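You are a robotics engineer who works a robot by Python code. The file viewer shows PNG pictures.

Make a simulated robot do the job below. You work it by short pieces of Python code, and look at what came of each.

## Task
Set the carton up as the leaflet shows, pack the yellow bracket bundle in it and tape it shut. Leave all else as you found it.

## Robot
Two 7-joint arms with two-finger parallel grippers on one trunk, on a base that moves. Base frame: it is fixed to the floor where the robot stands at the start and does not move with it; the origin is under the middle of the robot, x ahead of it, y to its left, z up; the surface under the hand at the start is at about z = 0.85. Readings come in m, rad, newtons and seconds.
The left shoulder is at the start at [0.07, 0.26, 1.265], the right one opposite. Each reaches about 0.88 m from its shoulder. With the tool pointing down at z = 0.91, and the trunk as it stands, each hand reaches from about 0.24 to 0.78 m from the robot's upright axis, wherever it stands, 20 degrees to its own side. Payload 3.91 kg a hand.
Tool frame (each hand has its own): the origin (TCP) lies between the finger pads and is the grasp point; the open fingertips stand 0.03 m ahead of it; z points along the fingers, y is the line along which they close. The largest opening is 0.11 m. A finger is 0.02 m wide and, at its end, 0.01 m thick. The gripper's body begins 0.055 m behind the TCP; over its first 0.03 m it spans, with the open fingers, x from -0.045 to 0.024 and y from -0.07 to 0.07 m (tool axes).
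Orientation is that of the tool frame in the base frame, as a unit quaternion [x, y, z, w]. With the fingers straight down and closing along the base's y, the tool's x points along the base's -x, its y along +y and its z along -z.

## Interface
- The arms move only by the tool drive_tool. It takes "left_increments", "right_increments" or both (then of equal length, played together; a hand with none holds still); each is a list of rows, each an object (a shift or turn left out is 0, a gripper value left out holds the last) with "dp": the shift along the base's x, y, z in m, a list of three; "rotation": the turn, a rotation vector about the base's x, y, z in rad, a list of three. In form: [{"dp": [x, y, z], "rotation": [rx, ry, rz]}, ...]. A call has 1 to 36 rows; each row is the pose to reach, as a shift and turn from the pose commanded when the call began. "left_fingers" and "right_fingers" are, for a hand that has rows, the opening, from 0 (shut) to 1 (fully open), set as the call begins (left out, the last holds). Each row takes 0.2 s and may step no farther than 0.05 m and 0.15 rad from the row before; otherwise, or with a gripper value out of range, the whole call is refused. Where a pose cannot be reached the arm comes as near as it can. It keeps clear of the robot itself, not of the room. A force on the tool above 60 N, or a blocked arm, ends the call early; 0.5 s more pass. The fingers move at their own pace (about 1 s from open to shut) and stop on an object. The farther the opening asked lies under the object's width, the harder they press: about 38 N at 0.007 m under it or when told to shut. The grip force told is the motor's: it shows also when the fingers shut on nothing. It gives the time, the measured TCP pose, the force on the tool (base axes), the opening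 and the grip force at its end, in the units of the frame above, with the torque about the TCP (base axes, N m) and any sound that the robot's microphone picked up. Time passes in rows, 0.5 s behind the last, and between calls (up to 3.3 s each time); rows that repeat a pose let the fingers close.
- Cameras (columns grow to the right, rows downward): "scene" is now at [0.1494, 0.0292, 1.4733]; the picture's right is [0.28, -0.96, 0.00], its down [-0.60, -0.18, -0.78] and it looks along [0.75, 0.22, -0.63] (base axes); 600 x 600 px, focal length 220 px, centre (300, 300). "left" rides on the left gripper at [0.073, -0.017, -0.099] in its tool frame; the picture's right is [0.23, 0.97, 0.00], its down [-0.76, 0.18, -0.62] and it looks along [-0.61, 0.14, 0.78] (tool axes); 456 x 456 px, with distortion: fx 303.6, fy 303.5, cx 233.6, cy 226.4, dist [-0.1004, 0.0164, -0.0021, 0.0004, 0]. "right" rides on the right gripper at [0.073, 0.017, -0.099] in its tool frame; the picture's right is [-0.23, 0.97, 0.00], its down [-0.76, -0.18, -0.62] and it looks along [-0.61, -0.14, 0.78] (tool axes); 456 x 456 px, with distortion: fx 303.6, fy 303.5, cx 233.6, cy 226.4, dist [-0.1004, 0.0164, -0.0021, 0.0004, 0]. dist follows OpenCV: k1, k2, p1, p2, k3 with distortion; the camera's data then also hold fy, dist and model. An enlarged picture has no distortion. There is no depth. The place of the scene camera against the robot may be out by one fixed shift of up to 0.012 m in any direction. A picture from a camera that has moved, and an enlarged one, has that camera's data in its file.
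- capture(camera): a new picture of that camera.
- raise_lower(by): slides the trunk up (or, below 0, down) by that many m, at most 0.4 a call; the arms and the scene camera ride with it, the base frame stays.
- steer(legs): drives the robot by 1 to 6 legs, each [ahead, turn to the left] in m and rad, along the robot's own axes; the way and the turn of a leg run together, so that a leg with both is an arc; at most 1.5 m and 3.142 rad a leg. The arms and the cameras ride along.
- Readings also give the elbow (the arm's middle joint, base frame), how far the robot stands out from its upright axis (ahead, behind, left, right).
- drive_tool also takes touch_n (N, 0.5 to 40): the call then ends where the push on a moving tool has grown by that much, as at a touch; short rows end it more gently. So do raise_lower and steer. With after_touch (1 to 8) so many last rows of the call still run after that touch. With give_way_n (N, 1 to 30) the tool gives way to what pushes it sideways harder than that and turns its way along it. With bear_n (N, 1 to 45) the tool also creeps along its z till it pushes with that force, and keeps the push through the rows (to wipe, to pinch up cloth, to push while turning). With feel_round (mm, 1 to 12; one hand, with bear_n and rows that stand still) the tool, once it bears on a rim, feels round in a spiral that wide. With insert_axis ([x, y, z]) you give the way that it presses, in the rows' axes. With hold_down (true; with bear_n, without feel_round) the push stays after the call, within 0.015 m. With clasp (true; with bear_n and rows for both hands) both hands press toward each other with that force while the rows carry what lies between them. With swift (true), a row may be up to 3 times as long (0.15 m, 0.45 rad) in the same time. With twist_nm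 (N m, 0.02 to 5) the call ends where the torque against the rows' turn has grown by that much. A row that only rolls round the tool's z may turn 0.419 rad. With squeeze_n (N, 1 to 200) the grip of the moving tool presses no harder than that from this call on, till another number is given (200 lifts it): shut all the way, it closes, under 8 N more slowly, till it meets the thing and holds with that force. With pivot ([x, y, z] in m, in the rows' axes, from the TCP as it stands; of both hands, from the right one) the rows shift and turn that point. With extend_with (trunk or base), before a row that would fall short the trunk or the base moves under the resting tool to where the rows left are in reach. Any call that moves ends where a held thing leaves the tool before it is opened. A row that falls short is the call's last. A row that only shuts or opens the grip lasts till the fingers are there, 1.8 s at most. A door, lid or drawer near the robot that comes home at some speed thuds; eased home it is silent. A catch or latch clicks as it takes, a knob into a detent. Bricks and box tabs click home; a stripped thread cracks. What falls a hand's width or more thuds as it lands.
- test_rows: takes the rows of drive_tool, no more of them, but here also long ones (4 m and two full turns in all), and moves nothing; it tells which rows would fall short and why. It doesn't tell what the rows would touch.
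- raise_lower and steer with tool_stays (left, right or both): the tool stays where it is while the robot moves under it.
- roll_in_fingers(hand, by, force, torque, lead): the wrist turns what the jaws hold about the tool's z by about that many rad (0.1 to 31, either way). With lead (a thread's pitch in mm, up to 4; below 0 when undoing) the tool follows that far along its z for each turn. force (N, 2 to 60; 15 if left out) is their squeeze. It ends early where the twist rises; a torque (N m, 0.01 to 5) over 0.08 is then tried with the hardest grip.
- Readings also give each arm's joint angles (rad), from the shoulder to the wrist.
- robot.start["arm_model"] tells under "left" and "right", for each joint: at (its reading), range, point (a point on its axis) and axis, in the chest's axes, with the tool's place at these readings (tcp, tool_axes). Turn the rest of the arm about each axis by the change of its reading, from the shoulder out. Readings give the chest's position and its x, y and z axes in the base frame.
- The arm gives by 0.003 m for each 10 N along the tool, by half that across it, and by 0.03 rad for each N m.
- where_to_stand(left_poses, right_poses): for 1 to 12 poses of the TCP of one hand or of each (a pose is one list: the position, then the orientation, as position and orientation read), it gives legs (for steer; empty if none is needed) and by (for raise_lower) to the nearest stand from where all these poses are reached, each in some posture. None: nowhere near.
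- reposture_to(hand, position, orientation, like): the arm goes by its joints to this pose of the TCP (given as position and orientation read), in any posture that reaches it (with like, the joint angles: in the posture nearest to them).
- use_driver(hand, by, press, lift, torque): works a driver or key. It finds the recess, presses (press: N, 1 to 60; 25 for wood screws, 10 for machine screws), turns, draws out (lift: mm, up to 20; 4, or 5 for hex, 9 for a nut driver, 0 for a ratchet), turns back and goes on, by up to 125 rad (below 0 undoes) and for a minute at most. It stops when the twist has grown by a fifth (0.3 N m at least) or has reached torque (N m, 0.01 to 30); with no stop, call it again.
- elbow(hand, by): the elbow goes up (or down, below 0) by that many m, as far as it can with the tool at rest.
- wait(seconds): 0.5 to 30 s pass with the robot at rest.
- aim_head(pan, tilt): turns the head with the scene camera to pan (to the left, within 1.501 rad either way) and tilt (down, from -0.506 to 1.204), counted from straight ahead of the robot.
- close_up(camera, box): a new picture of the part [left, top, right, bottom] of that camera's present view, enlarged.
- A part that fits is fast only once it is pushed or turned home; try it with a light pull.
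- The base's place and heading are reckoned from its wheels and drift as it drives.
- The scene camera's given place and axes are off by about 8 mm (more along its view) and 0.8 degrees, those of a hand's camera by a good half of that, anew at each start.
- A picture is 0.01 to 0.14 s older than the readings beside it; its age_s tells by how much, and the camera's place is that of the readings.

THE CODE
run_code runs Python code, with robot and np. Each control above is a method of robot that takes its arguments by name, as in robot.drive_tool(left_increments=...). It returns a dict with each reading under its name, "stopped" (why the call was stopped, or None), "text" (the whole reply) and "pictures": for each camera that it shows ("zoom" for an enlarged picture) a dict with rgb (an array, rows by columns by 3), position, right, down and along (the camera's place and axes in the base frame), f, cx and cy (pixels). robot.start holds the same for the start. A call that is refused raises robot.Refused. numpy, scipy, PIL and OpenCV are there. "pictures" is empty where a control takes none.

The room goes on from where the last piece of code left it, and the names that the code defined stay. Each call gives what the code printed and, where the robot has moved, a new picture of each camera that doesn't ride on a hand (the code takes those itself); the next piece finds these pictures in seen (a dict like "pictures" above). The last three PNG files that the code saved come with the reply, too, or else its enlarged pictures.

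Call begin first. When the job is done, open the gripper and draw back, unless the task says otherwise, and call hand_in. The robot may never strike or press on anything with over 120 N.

Request:
begin()

```text
The code runs in /workdir/runs/start0.
time: 0.0
left_position: [0.3853, 0.4974, 1.0232]
left_orientation: [0.0, 1.0, 0.0, 0.001]
left_contact_force: [-0.3, 0.2, 0.0]
left_ft_torque: [0.01, -0.01, 0.02]
left_opening: 0.11
left_gripper_force: 0.1
left_joint angles: [-0.607, 2.028, 0.304, 2.086, -1.086, 0.157, 2.33]
left_elbow: [0.1934, 0.5921, 1.394]
right_position: [0.526, -0.0221, 1.0623]
right_orientation: [0.0, 1.0, 0.0, 0.0]
right_contact_force: [-0.1, 0.1, -0.3]
right_ft_torque: [-0.02, -0.03, 0.01]
right_opening: 0.1099
right_gripper_force: 0.1
right_joint angles: [2.213, -0.169, -2.475, 1.628, -0.52, 0.583, -2.897]
right_elbow: [0.3828, -0.1783, 1.4656]
trunk travel left (down, up): [-0.775, 0.165]
robot x, y, heading: [-0.0017, 0.0008, 0.005]
stands out: [0.576, 0.284, 0.679, 0.325]
chest position: [0.0008, 0.0013, 1.2646]
chest axes: [[1.0, 0.0, -0.0002], [0.0, 1.0, -0.0003], [0.0002, 0.0003, 1.0]]
head pan, tilt: [0.283, 0.677]
at 0 s; pictures: scene
```

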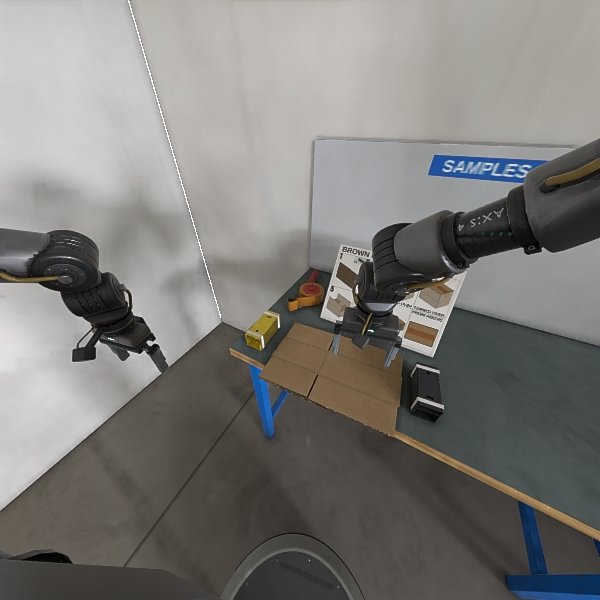

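```python
from PIL import Image
import json
def save(p,name):
    Image.fromarray(np.asarray(p['rgb']).astype(np.uint8)).save(name)
print(robot.start.keys())
print(json.dumps(robot.start['arm_model'],default=str)[:4000])
r=robot.close_up(camera='scene',box=[220,220,480,480])
print(r['text'])
save(r['pictures']['zoom'],'a.png')
r=robot.capture(camera='right'); save(r['pictures']['right'],'b.png'); print({k:v for k,v in r['pictures']['right'].items() if k!='rgb'})
r=robot.capture(camera='left'); save(r['pictures']['left'],'c.png')
```

```text
dict_keys(['stopped', 'text', 'time', 'left_position', 'left_orientation', 'left_contact_force', 'left_ft_torque', 'left_opening', 'left_gripper_force', 'left_joint angles', 'left_elbow', 'right_position', 'right_orientation', 'right_contact_force', 'right_ft_torque', 'right_opening', 'right_gripper_force', 'right_joint angles', 'right_elbow', 'trunk travel left (down, up)', 'robot x, y, heading', 'stands out', 'chest position', 'chest axes', 'head pan, tilt', 'pictures', 'arm_model'])
{"left": {"at": [-0.60685, 2.02842, 0.30369, 2.08514, -1.08577, 0.15708, 2.33071], "range": [[-1.15192, 2.96706], [-0.40143, 2.56563], [-2.56563, 2.56563], [0.03491, 2.51327], [-1.46608, 1.46608], [-2.00713, 2.00713], [-3.00197, 3.00197]], "point": [[0.0698, 0.1875, 0.0001], [0.0698, 0.2598, 0.0001], [0.0984, 0.3617, 0.0414], [0.1942, 0.5952, 0.1275], [0.3758, 0.4883, 0.0256], [0.3842, 0.4971, -0.051], [0.3842, 0.4971, -0.106]], "axis": [[0.0, -1.0, -0.0003], [0.8216, 0.0001, -0.5701], [-0.2519, -0.897, -0.3632], [-0.2424, 0.4218, -0.8737], [-0.6802, -0.716, -0.157], [-0.725, 0.6887, 0.0], [-0.0003, -0.0004, 1.0]], "slides": [false, false, false, false, false, false, false], "tcp": [0.3843, 0.4972, -0.241], "tool_axes": [[-1.0, -0.0002, -0.0003], [-0.0002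, 1.0, 0.0004], [0.0003, 0.0004, -1.0]]}, "right": {"at": [2.21343, -0.16877, -2.47575, 1.62857, -0.52098, 0.58224, -2.89672], "range": [[-1.15192, 2.96706], [-0.40143, 2.56563], [-2.56563, 2.56563], [0.03491, 2.51327], [-1.46608, 1.46608], [-2.00713, 2.00713], [-3.00197, 3.00197]], "point": [[0.0698, -0.1881, 0.0], [0.0698, -0.2605, 0.0], [0.1594, -0.2414, 0.0671], [0.3804, -0.1781, 0.2022], [0.4849, -0.0329, 0.0511], [0.5263, -0.0226, -0.0136], [0.5263, -0.0226, -0.0686]], "axis": [[0.0, -1.0, -0.0003], [0.5994, 0.0002, -0.8004], [0.7891, 0.1679, 0.5909], [-0.476, 0.7751, 0.4155], [0.8101, 0.2027, 0.5501], [-0.2426, 0.9701, -0.0002], [0.0002, -0.0002, -1.0]], "slides": [false, false, false, false, false, false, false], "tcp": [0.5263, -0.0226, -0.2036], "tool_axes": [[-1.0, -0.0002, -0.0002], [-0.0002, 1.0, -0.0002], [0.0002, -0.0002, -1.0]]}}
2.31 times; it has an f, cx and cy of its own
{'position': array([ 0.4539, -0.0044,  1.1588]), 'right': array([0.2284, 0.9736, 0.0019]), 'down': array([ 0.7608, -0.1797,  0.6236]), 'along': array([ 0.6075, -0.141 , -0.7818]), 'f': 303.6, 'cx': 233.6, 'cy': 226.4, 'fy': 303.5, 'dist': array([-0.1004,  0.0164, -0.0021,  0.0004,  0.    ]), 'model': 'radial', 'age_s': 0.096}
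at 0 s; pictures: a.png, b.png, c.png
```

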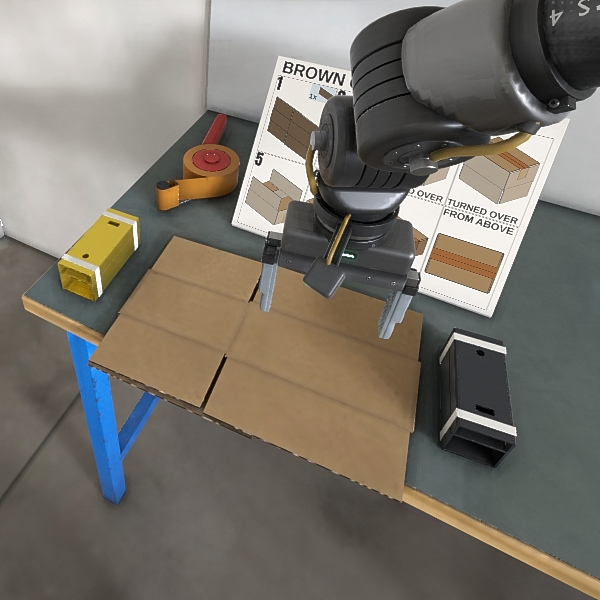

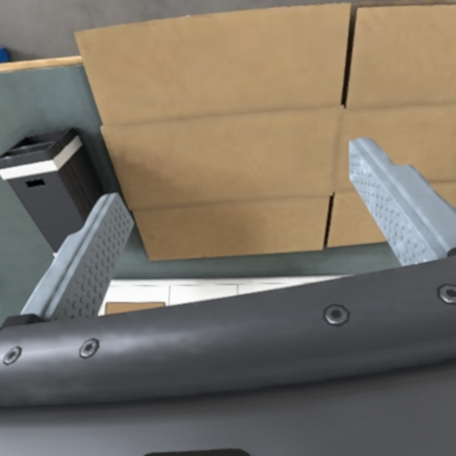

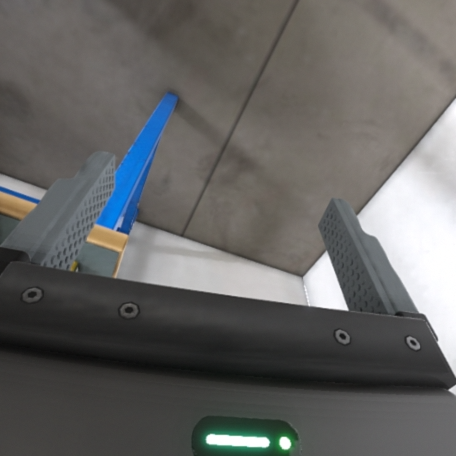

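```python
from scipy.spatial.transform import Rotation as Rot, Slerp
import cv2
np.set_printoptions(precision=4,suppress=True)
S={}
def upd(r):
    for k,v in r.items():
        if k not in('pictures','text'): S[k]=v
    return r
upd(robot.start)
def P(h): return np.array(S[h+'_position'])
def Q(h): return Rot.from_quat(S[h+'_orientation'])
def brief(r,hs=('left','right')):
    s='t=%.1f stopped=%s'%(r.get('time',0),r.get('stopped'))
    for h in hs:
        if h+'_position' in r:
            s+='\n %s p=%s q=%s F=%s T=%s open=%.4f g=%.1f'%(h,np.array(r[h+'_position']),np.array(r[h+'_orientation']),r[h+'_contact_force'],r[h+'_ft_torque'],r[h+'_opening'],r[h+'_gripper_force'])
    print(s)
r=upd(robot.drive_tool(right_increments=[{'dp':[-0.1*i/9,-0.33*i/9,0.03*i/9]} for i in range(1,10)]))
print(r['text'])
r=robot.close_up(camera='scene',box=[310,225,475,390])
save(r['pictures']['zoom'],'a.png')
```

```text
time: 1.6
left_position: [0.3857, 0.4978, 1.0227]
left_orientation: [0.0, 1.0, 0.0, 0.001]
left_contact_force: [0.7, 1.0, 0.1]
left_ft_torque: [0.01, 0.02, -0.03]
left_opening: 0.11
left_gripper_force: 0.1
left_joint angles: [-0.606, 2.028, 0.304, 2.084, -1.087, 0.159, 2.33]
left_elbow: [0.1934, 0.5921, 1.394]
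right_position: [0.4861, -0.1504, 1.0727]
right_orientation: [0.004, 1.0, 0.0, -0.001]
right_contact_force: [1.0, -0.3, -0.4]
right_ft_torque: [0.01, 0.0, 0.0]
right_opening: 0.1099
right_gripper_force: 0.1
right_joint angles: [2.33, 0.11, -2.56, 1.979, -0.531, 0.414, -3.009]
right_elbow: [0.363, -0.2862, 1.5037]
right hand out of reach, approached as far as the arm can: row 4 (row 4: joint 3, 7 at its end (1 is at the shoulder); short by 0.021 m and 0.0 rad)
right joints allow a turn about the tool's z of: [6.109, 0.0]
trunk travel left (down, up): [-0.775, 0.165]
robot x, y, heading: [-0.0017, 0.0008, 0.005]
stands out: [0.532, 0.284, 0.679, 0.356]
chest position: [-0.0003, 0.0001, 1.2651]
chest axes: [[1.0, 0.0001, -0.0005], [-0.0001, 1.0, -0.0003], [0.0005, 0.0003, 1.0]]
head pan, tilt: [0.283, 0.677]
at 2 s; pictures: scene, a.png
```

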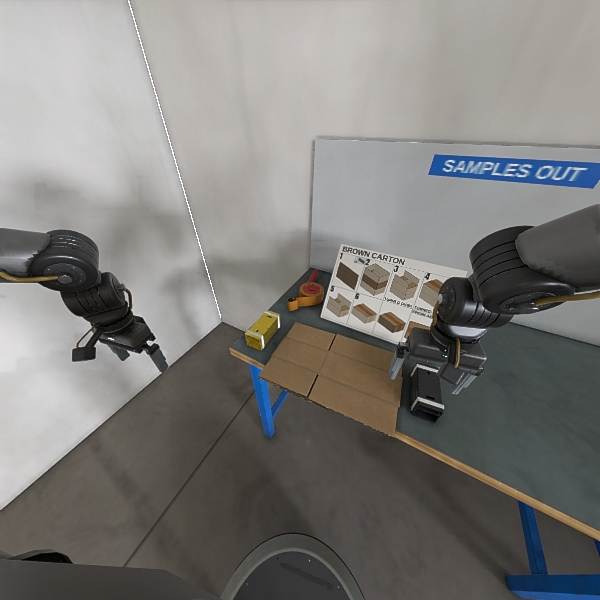

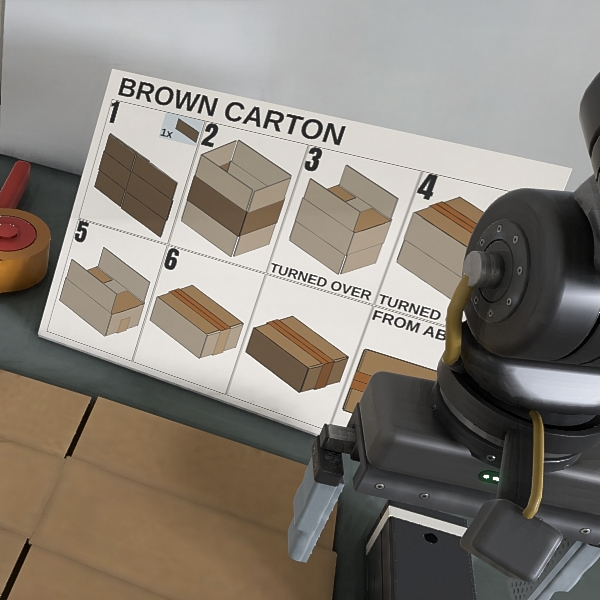

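```python
AM=robot.start['arm_model']
def fk(h,q,full=False):
    m=AM[h]; R=np.eye(3); t=np.zeros(3); pts=[]; axs=[]
    for i in range(7):
        a=np.array(m['axis'][i]); a=a/np.linalg.norm(a); p=np.array(m['point'][i])
        pts.append(R@p+t); axs.append(R@a)
        Ri=Rot.from_rotvec(a*(q[i]-m['at'][i])).as_matrix()
        ti=p-Ri@p
        t=R@ti+t; R=R@Ri
    pos=R@np.array(m['tcp'])+t; Rt=R@np.array(m['tool_axes']).T
    if full: return pos,Rt,np.array(pts),np.array(axs)
    return pos,Rt
def chest():
    return np.array(S['chest position']),np.array(S['chest axes']).T
for h in('left','right'):
    p,R=fk(h,S[h+'_joint angles']); c,Rc=chest(); print(Rc@p+c,P(h),Rot.from_matrix(Rc@R).as_quat())
    p,R,pts,axs=fk(h,np.zeros(7),True); print(h,'zero',p,'\n',R,'\n',pts,'\n',axs)
print(robot.test_rows(right_increments=[{'dp':[-0.1,-0.3,0.0]}])['text'])
```

```text
[0.3839 0.4975 1.0241] [0.3857 0.4978 1.0227] [-0.0005  1.     -0.0003 -0.0004]
left zero [ 0.0701  0.2601 -0.8779] 
 [[-1.      0.0001  0.0003]
 [ 0.0001  1.      0.0002]
 [-0.0003  0.0002 -1.    ]] 
 [[ 0.0698  0.1875  0.0001]
 [ 0.0698  0.2598  0.0001]
 [ 0.0698  0.2599 -0.1135]
 [ 0.1009  0.2599 -0.3784]
 [ 0.07    0.26   -0.6104]
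 [ 0.07    0.2601 -0.6879]
 [ 0.07    0.2601 -0.7429]] 
 [[ 0.     -1.     -0.0003]
 [ 1.     -0.0001  0.0002]
 [-0.0002 -0.0003  1.    ]
 [-0.0001 -1.     -0.0002]
 [ 1.     -0.0002  0.0002]
 [-0.0002 -1.     -0.0002]
 [-0.0003 -0.0002  1.    ]]
[ 0.4864 -0.1514  1.0747] [ 0.4861 -0.1504  1.0727] [ 0.0031  1.     -0.0008  0.0008]
right zero [ 0.0697 -0.26   -0.878 ] 
 [[-1.     -0.0001  0.    ]
 [-0.0001  1.      0.0005]
 [-0.      0.0005 -1.    ]] 
 [[ 0.0698 -0.1881  0.    ]
 [ 0.0698 -0.2605 -0.    ]
 [ 0.0698 -0.2604 -0.1136]
 [ 0.1008 -0.2603 -0.3784]
 [ 0.0698 -0.2602 -0.6105]
 [ 0.0698 -0.2601 -0.688 ]
 [ 0.0698 -0.2601 -0.743 ]] 
 [[ 0.     -1.     -0.0003]
 [-1.     -0.     -0.0001]
 [ 0.0001  0.0004 -1.    ]
 [ 0.     -1.     -0.0005]
 [-1.     -0.0001  0.0001]
 [ 0.0001 -1.     -0.0004]
 [ 0.      0.0005 -1.    ]]
right hand would fall short: row 1 (row 1: joint 3, 7 at its end (1 is at the shoulder); short by 0.306 m and 0.017 rad; another posture of the arm reaches the last pose; with extend_with the robot looks for a place from which the rows are in reach)
at 2 s; pictures: scene
```

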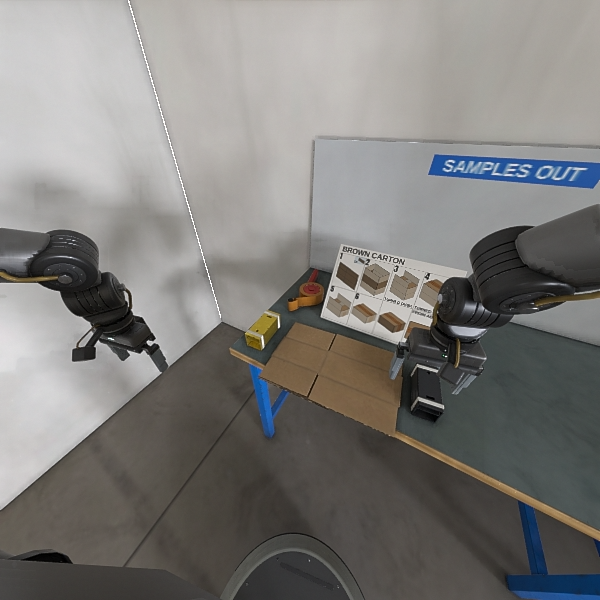

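```python
from scipy.optimize import least_squares
LO=np.array(AM['left']['range'])[:,0]; HI=np.array(AM['left']['range'])[:,1]
def ik(h,pos,R,q0,c=None,Rc=None,wreg=0.002,qref=None):
    if c is None: c,Rc=chest()
    if Rc is None: Rc=np.eye(3)
    R=R.as_matrix() if isinstance(R,Rot) else R
    pl=Rc.T@(np.array(pos)-c); Rl=Rc.T@R
    qref=np.array(q0) if qref is None else np.array(qref)
    def f(q):
        p,Rt=fk(h,q)
        return np.r_[(p-pl),0.2*Rot.from_matrix(Rt@Rl.T).as_rotvec(),wreg*(q-qref)]
    s=least_squares(f,np.clip(q0,LO+0.021,HI-0.021),bounds=(LO+0.02,HI-0.02),max_nfev=60)
    e=f(s.x)
    return s.x,np.linalg.norm(e[:3]),np.linalg.norm(e[3:6])/0.2
r=upd(robot.reposture_to(hand='right',position=[0.385,-0.47,1.10],orientation=[0,1,0,0],like=[-0.607, 2.028, 0.304, 2.086, -1.086, 0.157, 2.33]))
print(r['text'])
r=robot.close_up(camera='scene',box=[315,230,470,385])
save(r['pictures']['zoom'],'a.png')
```

```text
time: 7.9
left_position: [0.3854, 0.4975, 1.0231]
left_orientation: [0.0, 1.0, 0.0, 0.001]
left_contact_force: [0.2, -0.2, 0.5]
left_ft_torque: [-0.02, 0.0, 0.01]
left_opening: 0.11
left_gripper_force: 0.0
left_joint angles: [-0.604, 2.03, 0.302, 2.084, -1.086, 0.159, 2.33]
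left_elbow: [0.1923, 0.5945, 1.3901]
right_position: [0.3845, -0.4698, 1.1006]
right_orientation: [-0.003, 1.0, -0.002, 0.0]
right_contact_force: [-0.6, -0.7, 0.4]
right_ft_torque: [0.0, -0.01, 0.01]
right_opening: 0.1099
right_gripper_force: 0.0
right_joint angles: [-0.424, 2.128, 0.328, 2.157, -1.155, 0.328, 2.431]
right_elbow: [0.1837, -0.5784, 1.4398]
trunk travel left (down, up): [-0.775, 0.165]
robot x, y, heading: [-0.0017, 0.0008, 0.005]
stands out: [0.439, 0.284, 0.678, 0.66]
chest position: [-0.0007, -0.0002, 1.265]
chest axes: [[1.0, 0.0, -0.0001], [0.0, 1.0, -0.0001], [0.0001, 0.0001, 1.0]]
head pan, tilt: [0.283, 0.677]
at 8 s; pictures: scene, a.png
```

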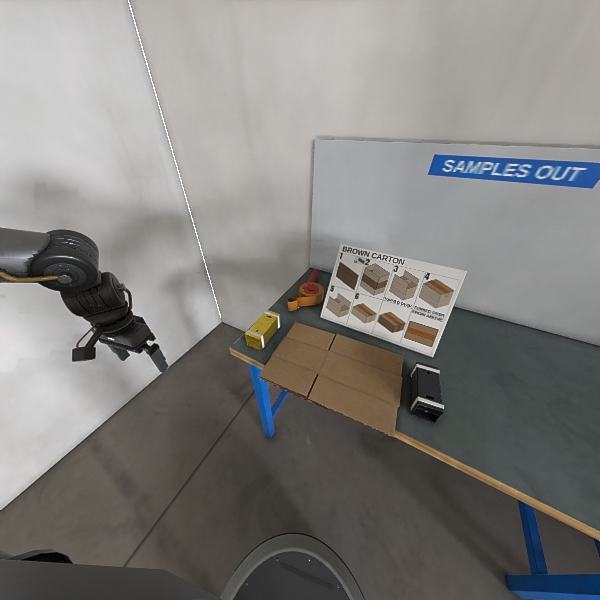

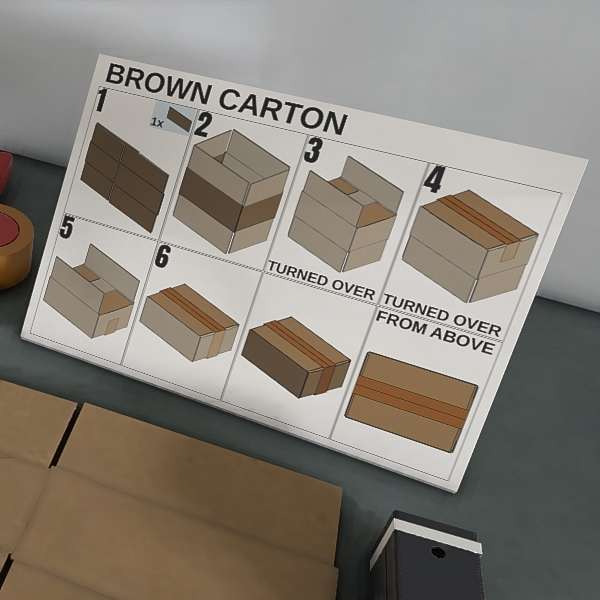

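```python
def zoom(box,name,cam='scene'):
    r=robot.close_up(camera=cam,box=list(box)); p=r['pictures']['zoom']; save(p,name); return p
z1=zoom([318,240,408,330],'a.png')
z2=zoom([378,262,468,352],'b.png')
z3=zoom([240,262,330,352],'c.png')
```

```text
at 8 s; pictures: a.png, b.png, c.png
```

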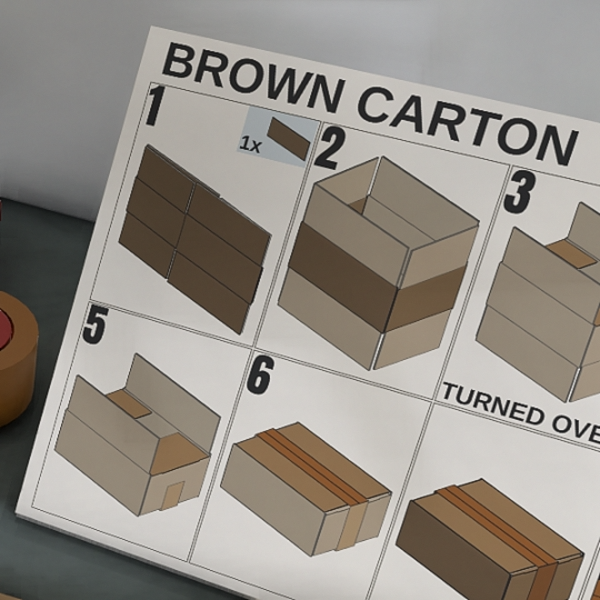

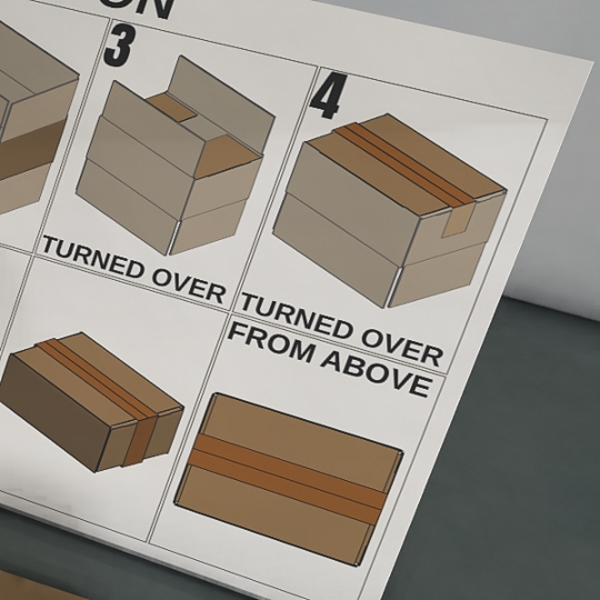

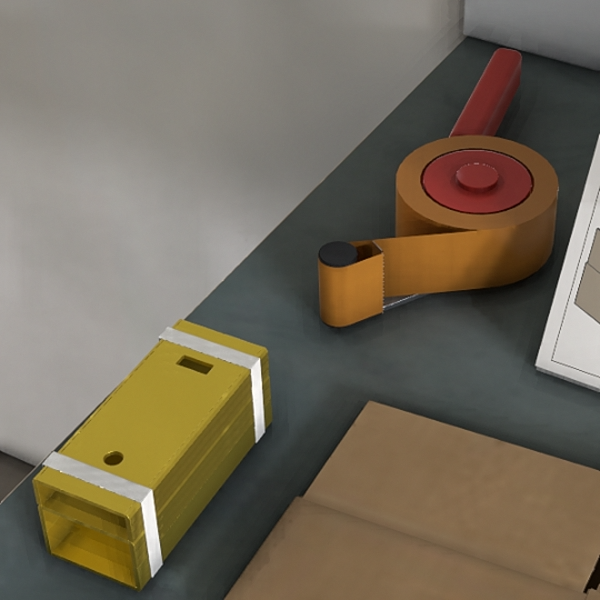

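```python
def ray(p,u,v):
    x=(u-p['cx'])/p['f']; y=(v-p['cy'])/p.get('fy',p['f'])
    if p.get('dist') is not None and np.any(np.array(p['dist'])!=0):
        K=np.array([[p['f'],0,p['cx']],[0,p.get('fy',p['f']),p['cy']],[0,0,1.]])
        x,y=cv2.undistortPoints(np.array([[[u,v]]],float),K,np.array(p['dist'],float))[0,0]
    d=np.array(p['right'])*x+np.array(p['down'])*y+np.array(p['along'])
    return np.array(p['position']),d/np.linalg.norm(d)
def onz(p,u,v,z):
    o,d=ray(p,u,v); return o+d*(z-o[2])/d[2]
def onplane(p,u,v,p0,n):
    o,d=ray(p,u,v); return o+d*np.dot(np.array(p0)-o,n)/np.dot(d,n)
def proj(p,X):
    X=np.atleast_2d(X)-np.array(p['position'])
    c=np.c_[X@np.array(p['right']),X@np.array(p['down']),X@np.array(p['along'])]
    K=np.array([[p['f'],0,p['cx']],[0,p.get('fy',p['f']),p['cy']],[0,0,1.]])
    d=np.array(p['dist'],float) if p.get('dist') is not None else np.zeros(5)
    return cv2.projectPoints(c.reshape(-1,1,3),np.zeros(3),np.zeros(3),K,d)[0].reshape(-1,2)
def tri(*obs):
    A=np.zeros((3,3)); b=np.zeros(3); rs=[]
    for p,u,v in obs:
        o,d=ray(p,u,v); M=np.eye(3)-np.outer(d,d); A+=M; b+=M@o; rs.append((o,M))
    X=np.linalg.solve(A,b); return X,[round(float(np.linalg.norm(M@(X-o))),4) for o,M in rs]
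def topview(p,z,x0,x1,y0,y1,name,res=0.001,grid=0.05):
    xs=np.arange(x1,x0,-res); ys=np.arange(y1,y0,-res)
    XX,YY=np.meshgrid(xs,ys,indexing='ij')
    uv=proj(p,np.c_[XX.ravel(),YY.ravel(),np.full(XX.size,z)]).reshape(len(xs),len(ys),2).astype(np.float32)
    im=cv2.remap(np.asarray(p['rgb']).astype(np.uint8),uv[...,0],uv[...,1],cv2.INTER_CUBIC)
    if grid:
        ov=im.copy()
        for x in np.arange(np.ceil(x0/grid)*grid,x1,grid):
            r=int(round((x1-x)/res)); cv2.line(ov,(0,r),(im.shape[1],r),(0,255,255),1); cv2.putText(im,'%.2f'%x,(2,r-2),0,0.4,(255,255,0),1)
        for y in np.arange(np.ceil(y0/grid)*grid,y1,grid):
            c=int(round((y1-y)/res)); cv2.line(ov,(c,0),(c,im.shape[0]),(0,255,255),1); cv2.putText(im,'%.2f'%y,(c+2,12),0,0.4,(255,255,0),1)
        im=(0.75*im+0.25*ov).astype(np.uint8)
    Image.fromarray(im).save(name); return im
z4=zoom([250,300,420,470],'a.png')
z5=zoom([220,240,480,500],'b.png')
topview(z5,0.855,0.35,1.1,-0.3,0.6,'c.png')
Z_init=z5
```

```text
at 8 s; pictures: a.png, b.png, c.png
```

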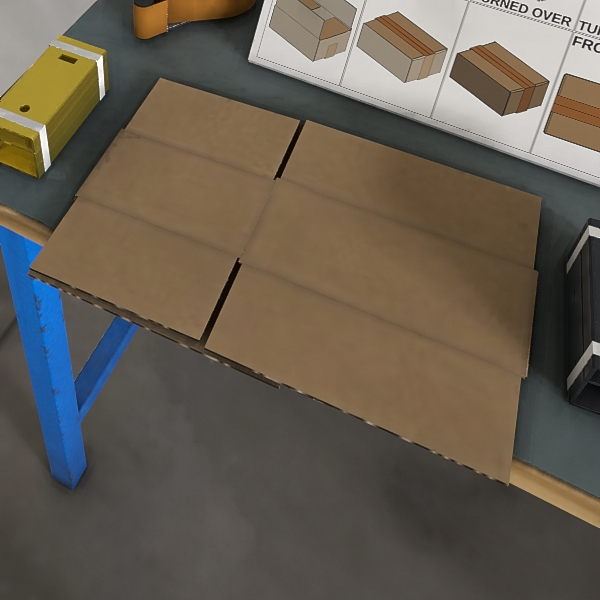

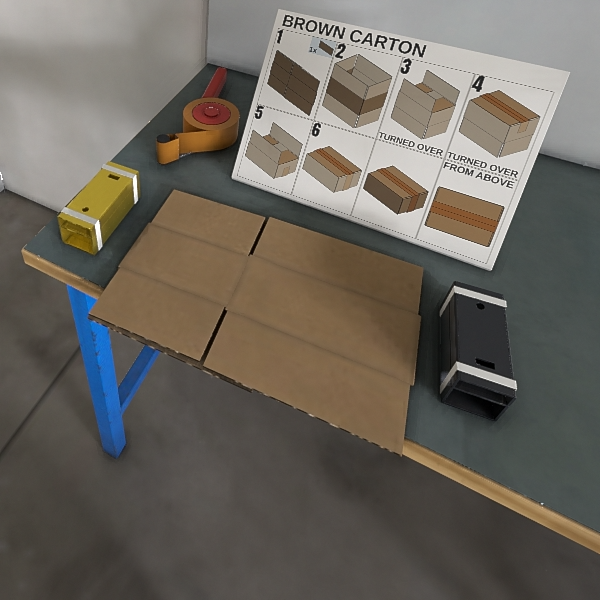

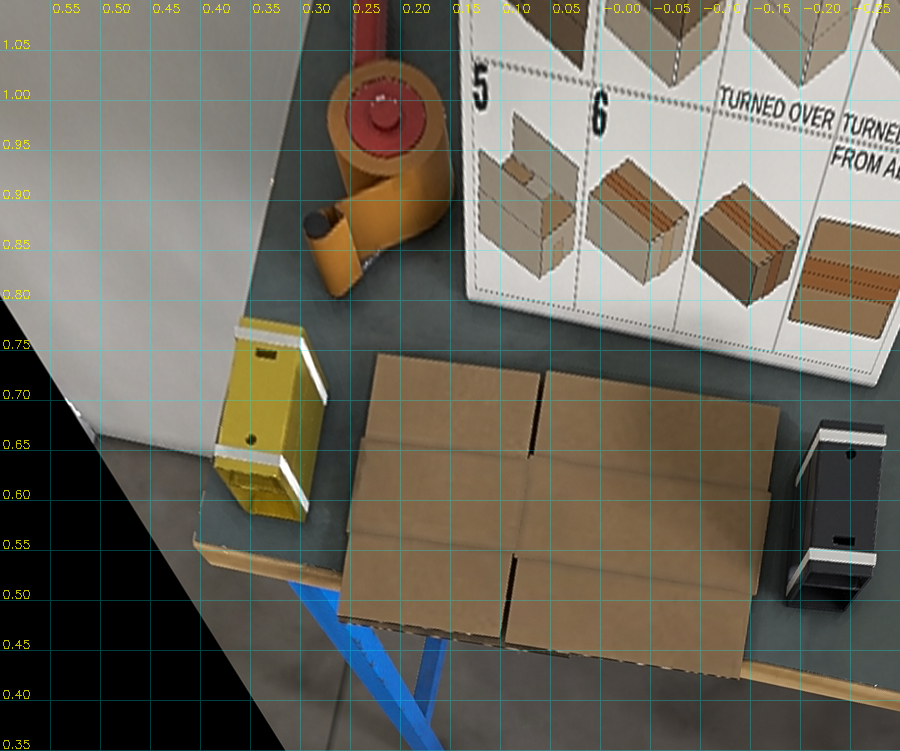

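```python
z6=zoom([255,355,345,445],'b.png')
z7=zoom([325,370,415,460],'c.png')
r=upd(robot.aim_head(pan=-0.45,tilt=0.6))
print(r['text'][-300:])
```

```text
[0.1828, -0.575, 1.44]
trunk travel left (down, up): [-0.775, 0.165]
robot x, y, heading: [-0.0017, 0.0008, 0.005]
stands out: [0.439, 0.284, 0.678, 0.66]
chest position: [-0.0007, -0.0003, 1.2649]
chest axes: [[1.0, 0.0, -0.0001], [0.0, 1.0, 0.0], [0.0001, 0.0, 1.0]]
head pan, tilt: [-0.45, 0.599]
at 9 s; pictures: scene, b.png, c.png
```

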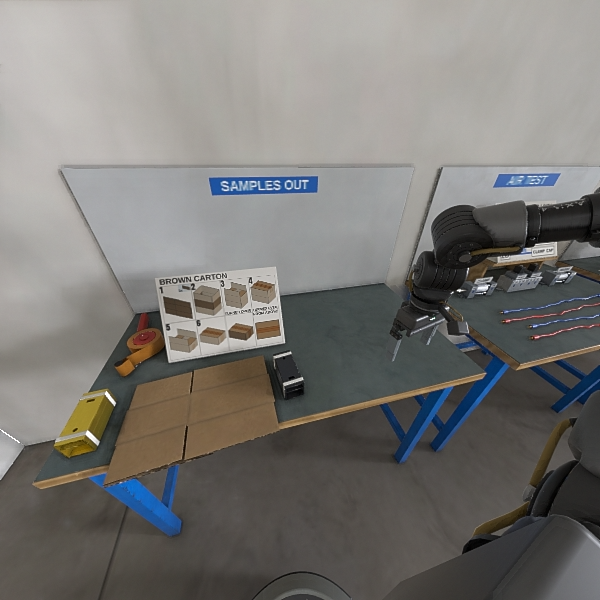

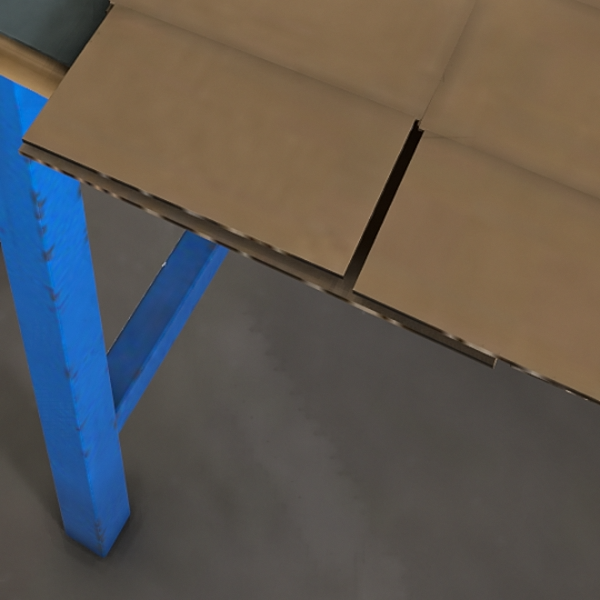

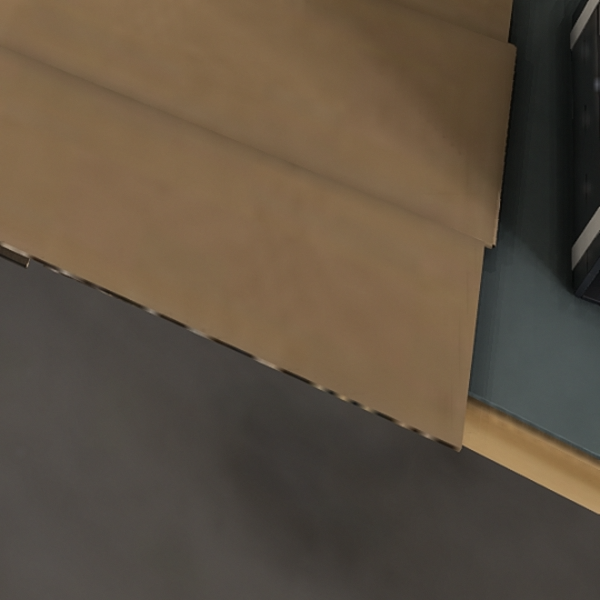

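```python
CMD={}
def rows_to(h,pos,R=None,step=0.04,astep=0.12,n=None,p0=None,R0=None):
    p0=P(h) if p0 is None else p0; R0=Q(h) if R0 is None else R0
    d=np.array(pos)-p0; rv=np.zeros(3) if R is None else (R*R0.inv()).as_rotvec()
    if n is None: n=max(1,int(np.ceil(max(np.linalg.norm(d)/step,np.linalg.norm(rv)/astep))))
    return [{'dp':list(d*i/n),'rotation':list(rv*i/n)} for i in range(1,n+1)]
def notes(r):
    keys=('time:','left_','right_','trunk travel','robot x','stands out','chest ','head pan')
    for l in r['text'].split('\n'):
        if not l.startswith(keys): print('  !',l)
r=upd(robot.drive_tool(right_increments=rows_to('right',[0.2,-0.52,1.10]))); brief(r,['right']); notes(r)
upd(robot.aim_head(pan=0.15,tilt=0.65))
def zoomat(X,half,name,cam='scene'):
    p=robot.capture(camera=cam)['pictures'][cam]
    u,v=proj(p,X)[0]; N=p['rgb'].shape[0]
    u=min(max(u,half),N-half); v=min(max(v,half),N-half)
    return zoom([int(u-half),int(v-half),int(u-half)+2*half,int(v-half)+2*half],name,cam)
A_gun=zoomat([0.92,0.22,0.87],50,'A_gun.png')
A_cart=zoomat([0.58,0.05,0.85],95,'A_cart.png')
r=upd(robot.raise_lower(by=-0.3)); notes(r)
upd(robot.aim_head(pan=0.15,tilt=0.4))
B_gun=zoomat([0.92,0.22,0.87],50,'B_gun.png')
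B_cart=zoomat([0.56,0.05,0.85],130,'B_cart.png')
print(S['stands out'])
```

```text
t=11.7 stopped=None
 right p=[ 0.1988 -0.5183  1.0978] q=[ 0.001  1.     0.002 -0.001] F=[0.4, 0.1, -0.7] T=[0.03, 0.02, -0.03] open=0.1099 g=0.0
  ! right joints allow a turn about the tool's z of: [0.698, -5.061]
[0.439, 0.284, 0.678, 0.666]
at 19 s; pictures: scene, A_cart.png, B_gun.png, B_cart.png
```

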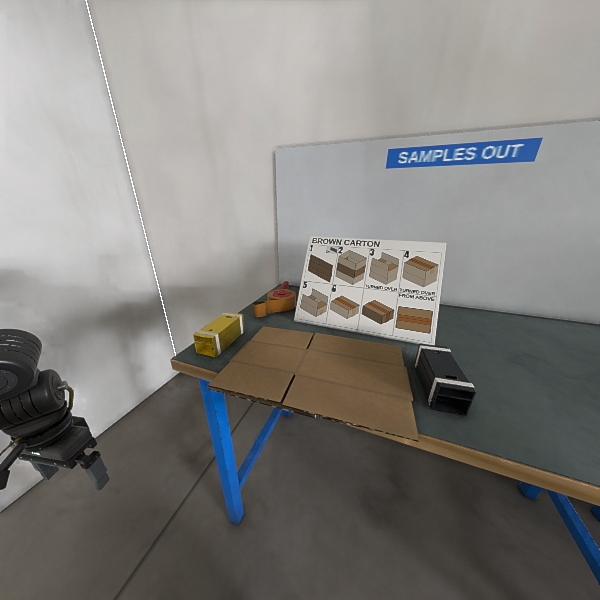

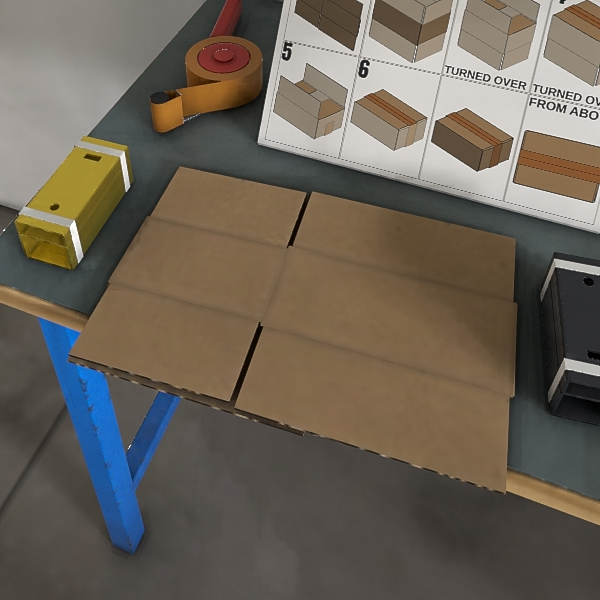

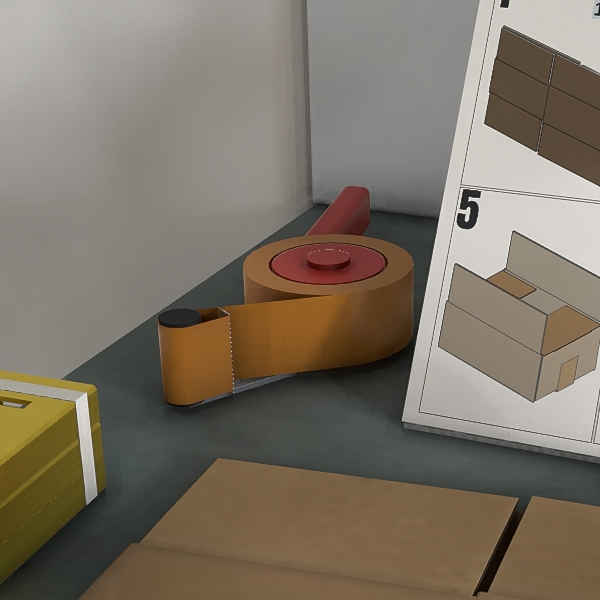

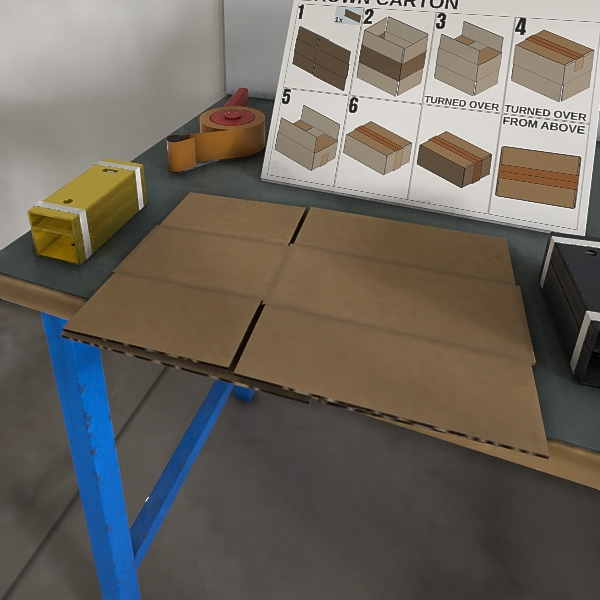

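```python
r=upd(robot.raise_lower(by=-0.31)); notes(r); print(S['chest position'],S['right_elbow'])
upd(robot.aim_head(pan=0.1,tilt=0.0))
C_gun=zoomat([0.92,0.22,0.87],50,'C_gun.png')
C_l=zoomat([0.47,0.15,0.85],80,'C_l.png')
C_r=zoomat([0.45,-0.03,0.85],80,'C_r.png')
print(C_r['position'])
```

```text
[-0.0006, 0.0009, 0.6568] [-0.0185, -0.5872, 0.8346]
[0.1619 0.0113 0.9411]
at 24 s; pictures: scene, C_gun.png, C_l.png, C_r.png
```

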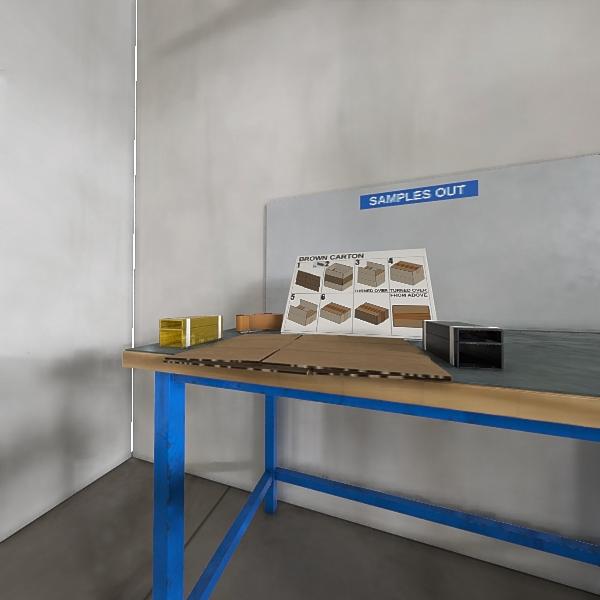

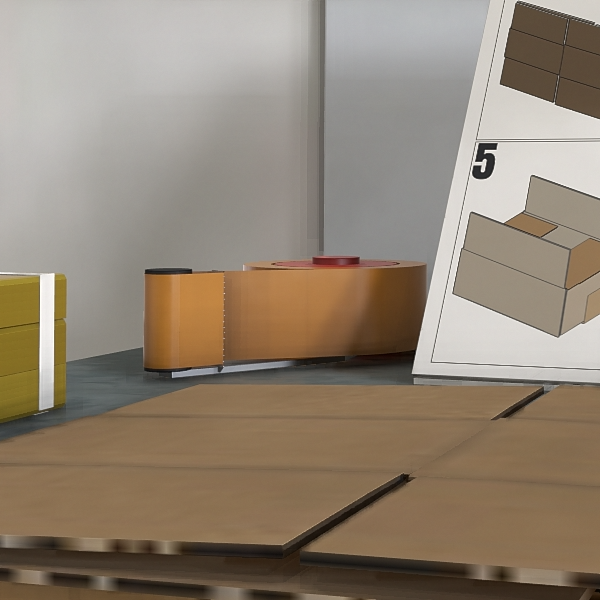

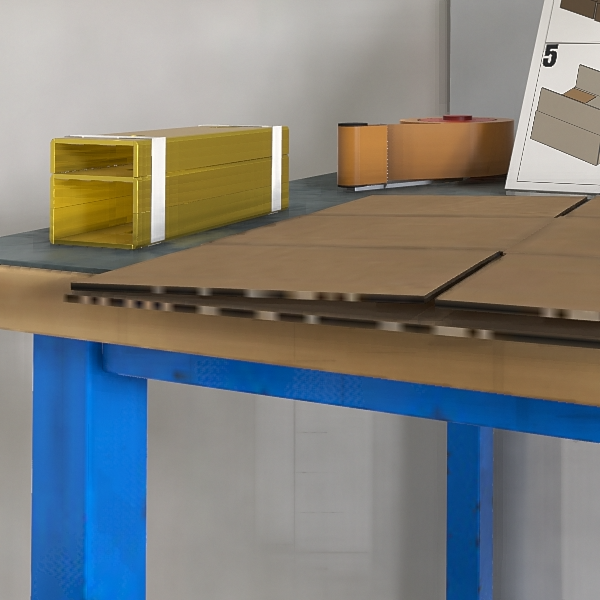

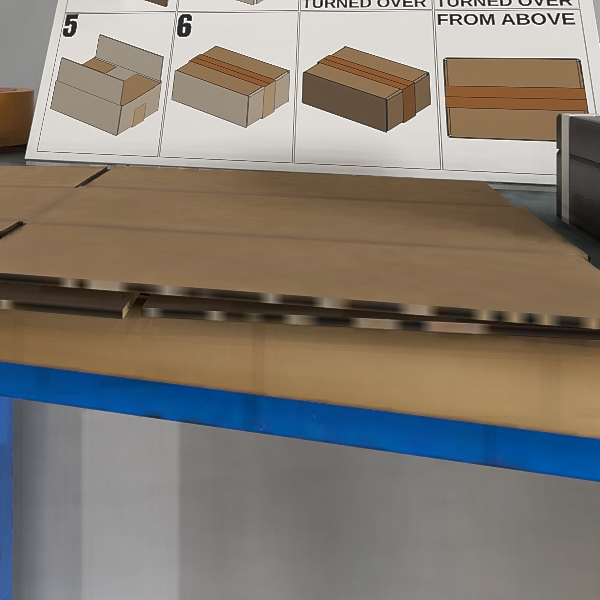

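```python
r=upd(robot.raise_lower(by=-0.08)); notes(r); print(S['chest position'],S['right_elbow'])
D_l=zoomat([0.47,0.17,0.85],75,'D_l.png')
D_r=zoomat([0.44,-0.03,0.85],90,'D_r.png')
D_gun=zoomat([0.92,0.22,0.87],50,'D_gun.png')
print(D_r['position'])
```

```text
[0.0008, 0.0005, 0.5751] [-0.0171, -0.5842, 0.7532]
[0.162  0.0112 0.8591]
at 26 s; pictures: scene, D_l.png, D_r.png, D_gun.png
```

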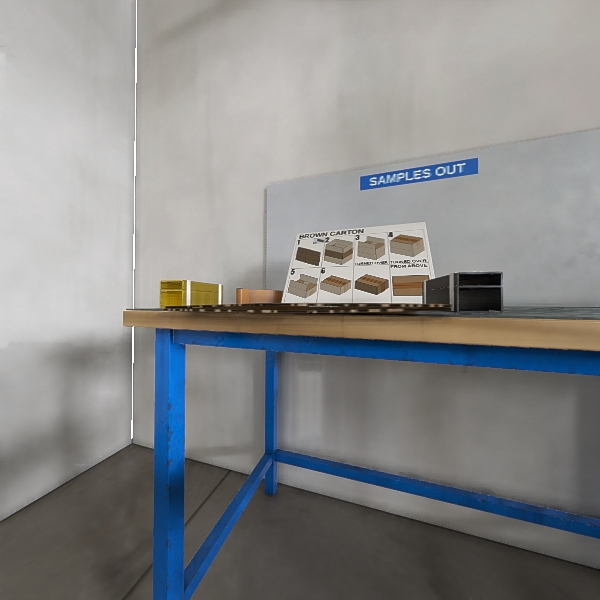

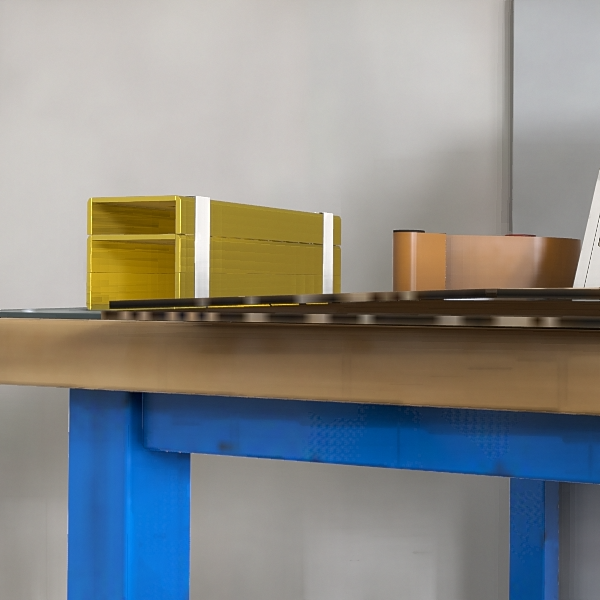

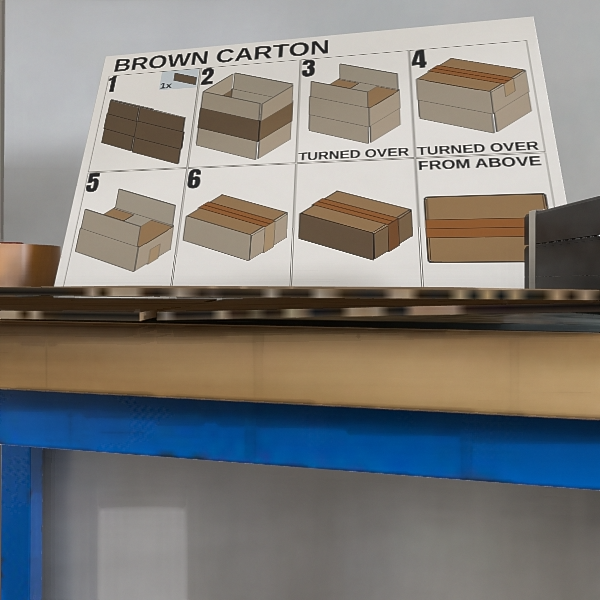

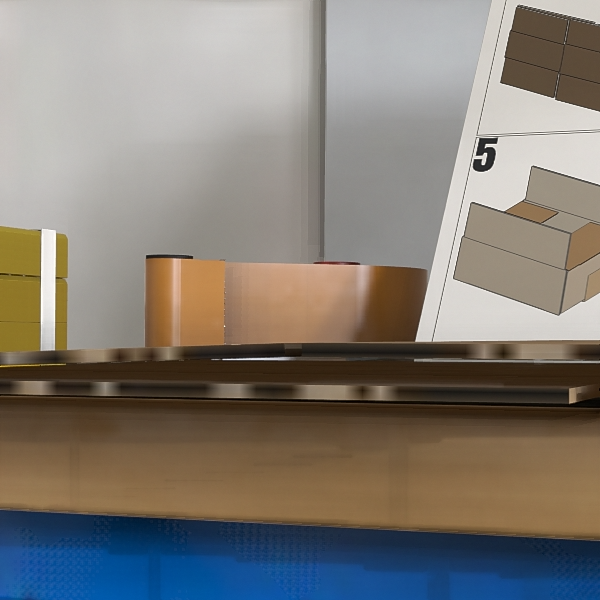

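```python
upd(robot.raise_lower(by=0.39)); r=upd(robot.raise_lower(by=0.30)); print(S['chest position'])
upd(robot.aim_head(pan=0.15,tilt=0.65))
# carton features: A_cart, B_cart, C views
for nm,a,b in [('back-left top',(181,167),(191,192)),('back slot L',(307,192),(306,207)),('back right',(515,238),(508,238)),('front right',(506,492),(549,457)),('front-left top',(70,355),(64,331)),('front slot R',(236,404),(235,371)),('bot long corner',(304,435),(310,404)),('wall RF',(514,396),(535,363)),('wall RB',(517,303),(520,286)),('wall LF',(108,284),(113,273)),('wall LB',(147,216),(157,225)),('crease F',(262,323),(263,302)),('crease B',(289,247),(292,244))]:
    print(nm,*tri((A_cart,*a),(B_cart,*b)))
print('yellow')
for nm,a,b,c in [('front bottom L',(26,256),(37,257),(50,243)),('front top L',(16,223),(27,201),(51,139)),('front top R',(64,236),(71,210),(138,141)),('front bot R',(73,268),(79,266),(137,249)),('back top R',(129,146),(143,165),(289,127)),('back bot R',(132,184),(147,203),(289,208))]:
    print(nm,*tri((A_cart,*a),(B_cart,*b),(C_l,*c)))
print('gun')
print('roller top',tri((z3,339,254),(B_gun,180,318),(C_gun,168,270)))
print('hub top',tri((z3,477,175),(B_gun,329,258),(C_gun,336,258)))
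print('blade top',tri((z3,383,252),(B_gun,229,315),(C_gun,224,272)))
print('blade bot',tri((z3,383,312),(B_gun,233,393),(C_gun,222,370)))
print('handle end',tri((z3,510,49),(B_gun,356,187)))
```

```text
[0.0007, -0.0003, 1.2634]
back-left top [0.7493 0.223  0.8525] [0.001, 0.001]
back slot L [0.7261 0.0616 0.8573] [0.0008, 0.0008]
back right [ 0.6888 -0.1758  0.8604] [0.0014, 0.0014]
front right [ 0.4208 -0.1349  0.8608] [0.0001, 0.0001]
front-left top [0.4909 0.2667 0.8463] [0.0014, 0.0014]
front slot R [0.4613 0.096  0.8575] [0.0011, 0.0011]
bot long corner [0.4472 0.0325 0.8486] [0.001, 0.001]
wall RF [ 0.5045 -0.1513  0.8599] [0.0, 0.0]
wall RB [ 0.6051 -0.167   0.8589] [0.0004, 0.0004]
wall LF [0.5714 0.2554 0.8508] [0.0017, 0.0017]
wall LB [0.6688 0.2426 0.8493] [0.0015, 0.0015]
crease F [0.5454 0.0866 0.8571] [0.0006, 0.0006]
crease B [0.6404 0.0708 0.8596] [0.002, 0.002]
yellow
front bottom L [0.6006 0.3622 0.8397] [0.0026, 0.001, 0.0025]
front top L [0.6007 0.3605 0.9039] [0.0057, 0.0085, 0.0043]
front top R [0.5918 0.3027 0.9038] [0.0057, 0.008, 0.0045]
front bot R [0.5931 0.3047 0.8393] [0.002, 0.0013, 0.0031]
back top R [0.7312 0.2789 0.8983] [0.0011, 0.0007, 0.0013]
back bot R [0.7249 0.2777 0.8417] [0.0041, 0.0026, 0.0031]
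gun
roller top (array([0.8279, 0.2671, 0.8946]), [0.0012, 0.0016, 0.0008])
hub top (array([0.9342, 0.2038, 0.8949]), [0.0011, 0.0013, 0.0009])
blade top (array([0.8398, 0.2414, 0.8929]), [0.0011, 0.0017, 0.0008])
blade bot (array([0.8415, 0.2427, 0.8409]), [0.0014, 0.0019, 0.0009])
handle end (array([1.1153, 0.2228, 0.8848]), [0.0017, 0.0017])
at 36 s; pictures: scene
```

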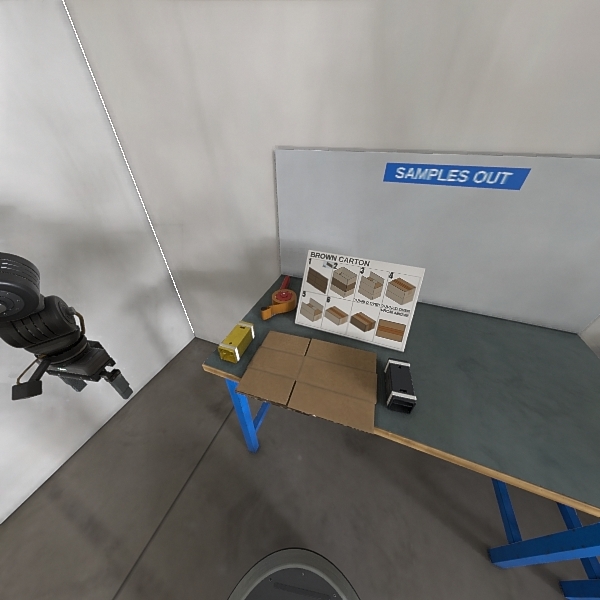

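```python
import time
def move(h,pos,R=None,fingers=None,step=0.04,astep=0.12,n=None,quiet=False,**kw):
    rows=rows_to(h,pos,R,step,astep,n)
    out=None
    if len(rows)>36: raise Exception('too long')
    a={h+'_increments':rows}
    if fingers is not None: a[h+'_fingers']=fingers
    out=upd(robot.drive_tool(**a,**kw))
    if not quiet: brief(out,[h])
    for l in out['text'].split('\n'):
        if ('reach' in l or 'sound' in l or 'heard' in l or 'stopped' in l) : print('  !',l)
    return out
DOWN=Rot.from_quat([0,1,0,0])
upd(robot.aim_head(pan=0.0,tilt=0.65))
r=move('left',[0.45,0.25,1.05],DOWN)
p=zoomat(P('left')+[0,0,0.06],50,'a.png')
r=move('right',[0.40,-0.25,1.05],DOWN)
p=zoomat(P('right')+[0,0,0.06],50,'b.png')
```

```text
t=39.7 stopped=None
 left p=[0.4455 0.2692 1.0497] q=[0.    1.    0.    0.001] F=[0.1, 0.4, -1.1] T=[0.02, -0.05, 0.0] open=0.1100 g=0.0
  ! left hand out of reach, approached as far as the arm can: row 7 (row 7: joint 7 at its end (1 is at the shoulder); short by 0.018 m and 0.0 rad)
t=41.0 stopped=None
 right p=[ 0.2104 -0.5017  1.0972] q=[0.001 1.    0.002 0.   ] F=[0.2, -0.8, 0.3] T=[0.0, -0.01, 0.01] open=0.1099 g=0.1
  ! right hand out of reach, approached as far as the arm can: row 1 (row 1: joint 2, 4 at its end (1 is at the shoulder); short by 0.016 m and 0.0 rad)
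at 41 s; pictures: scene, a.png, b.png
```

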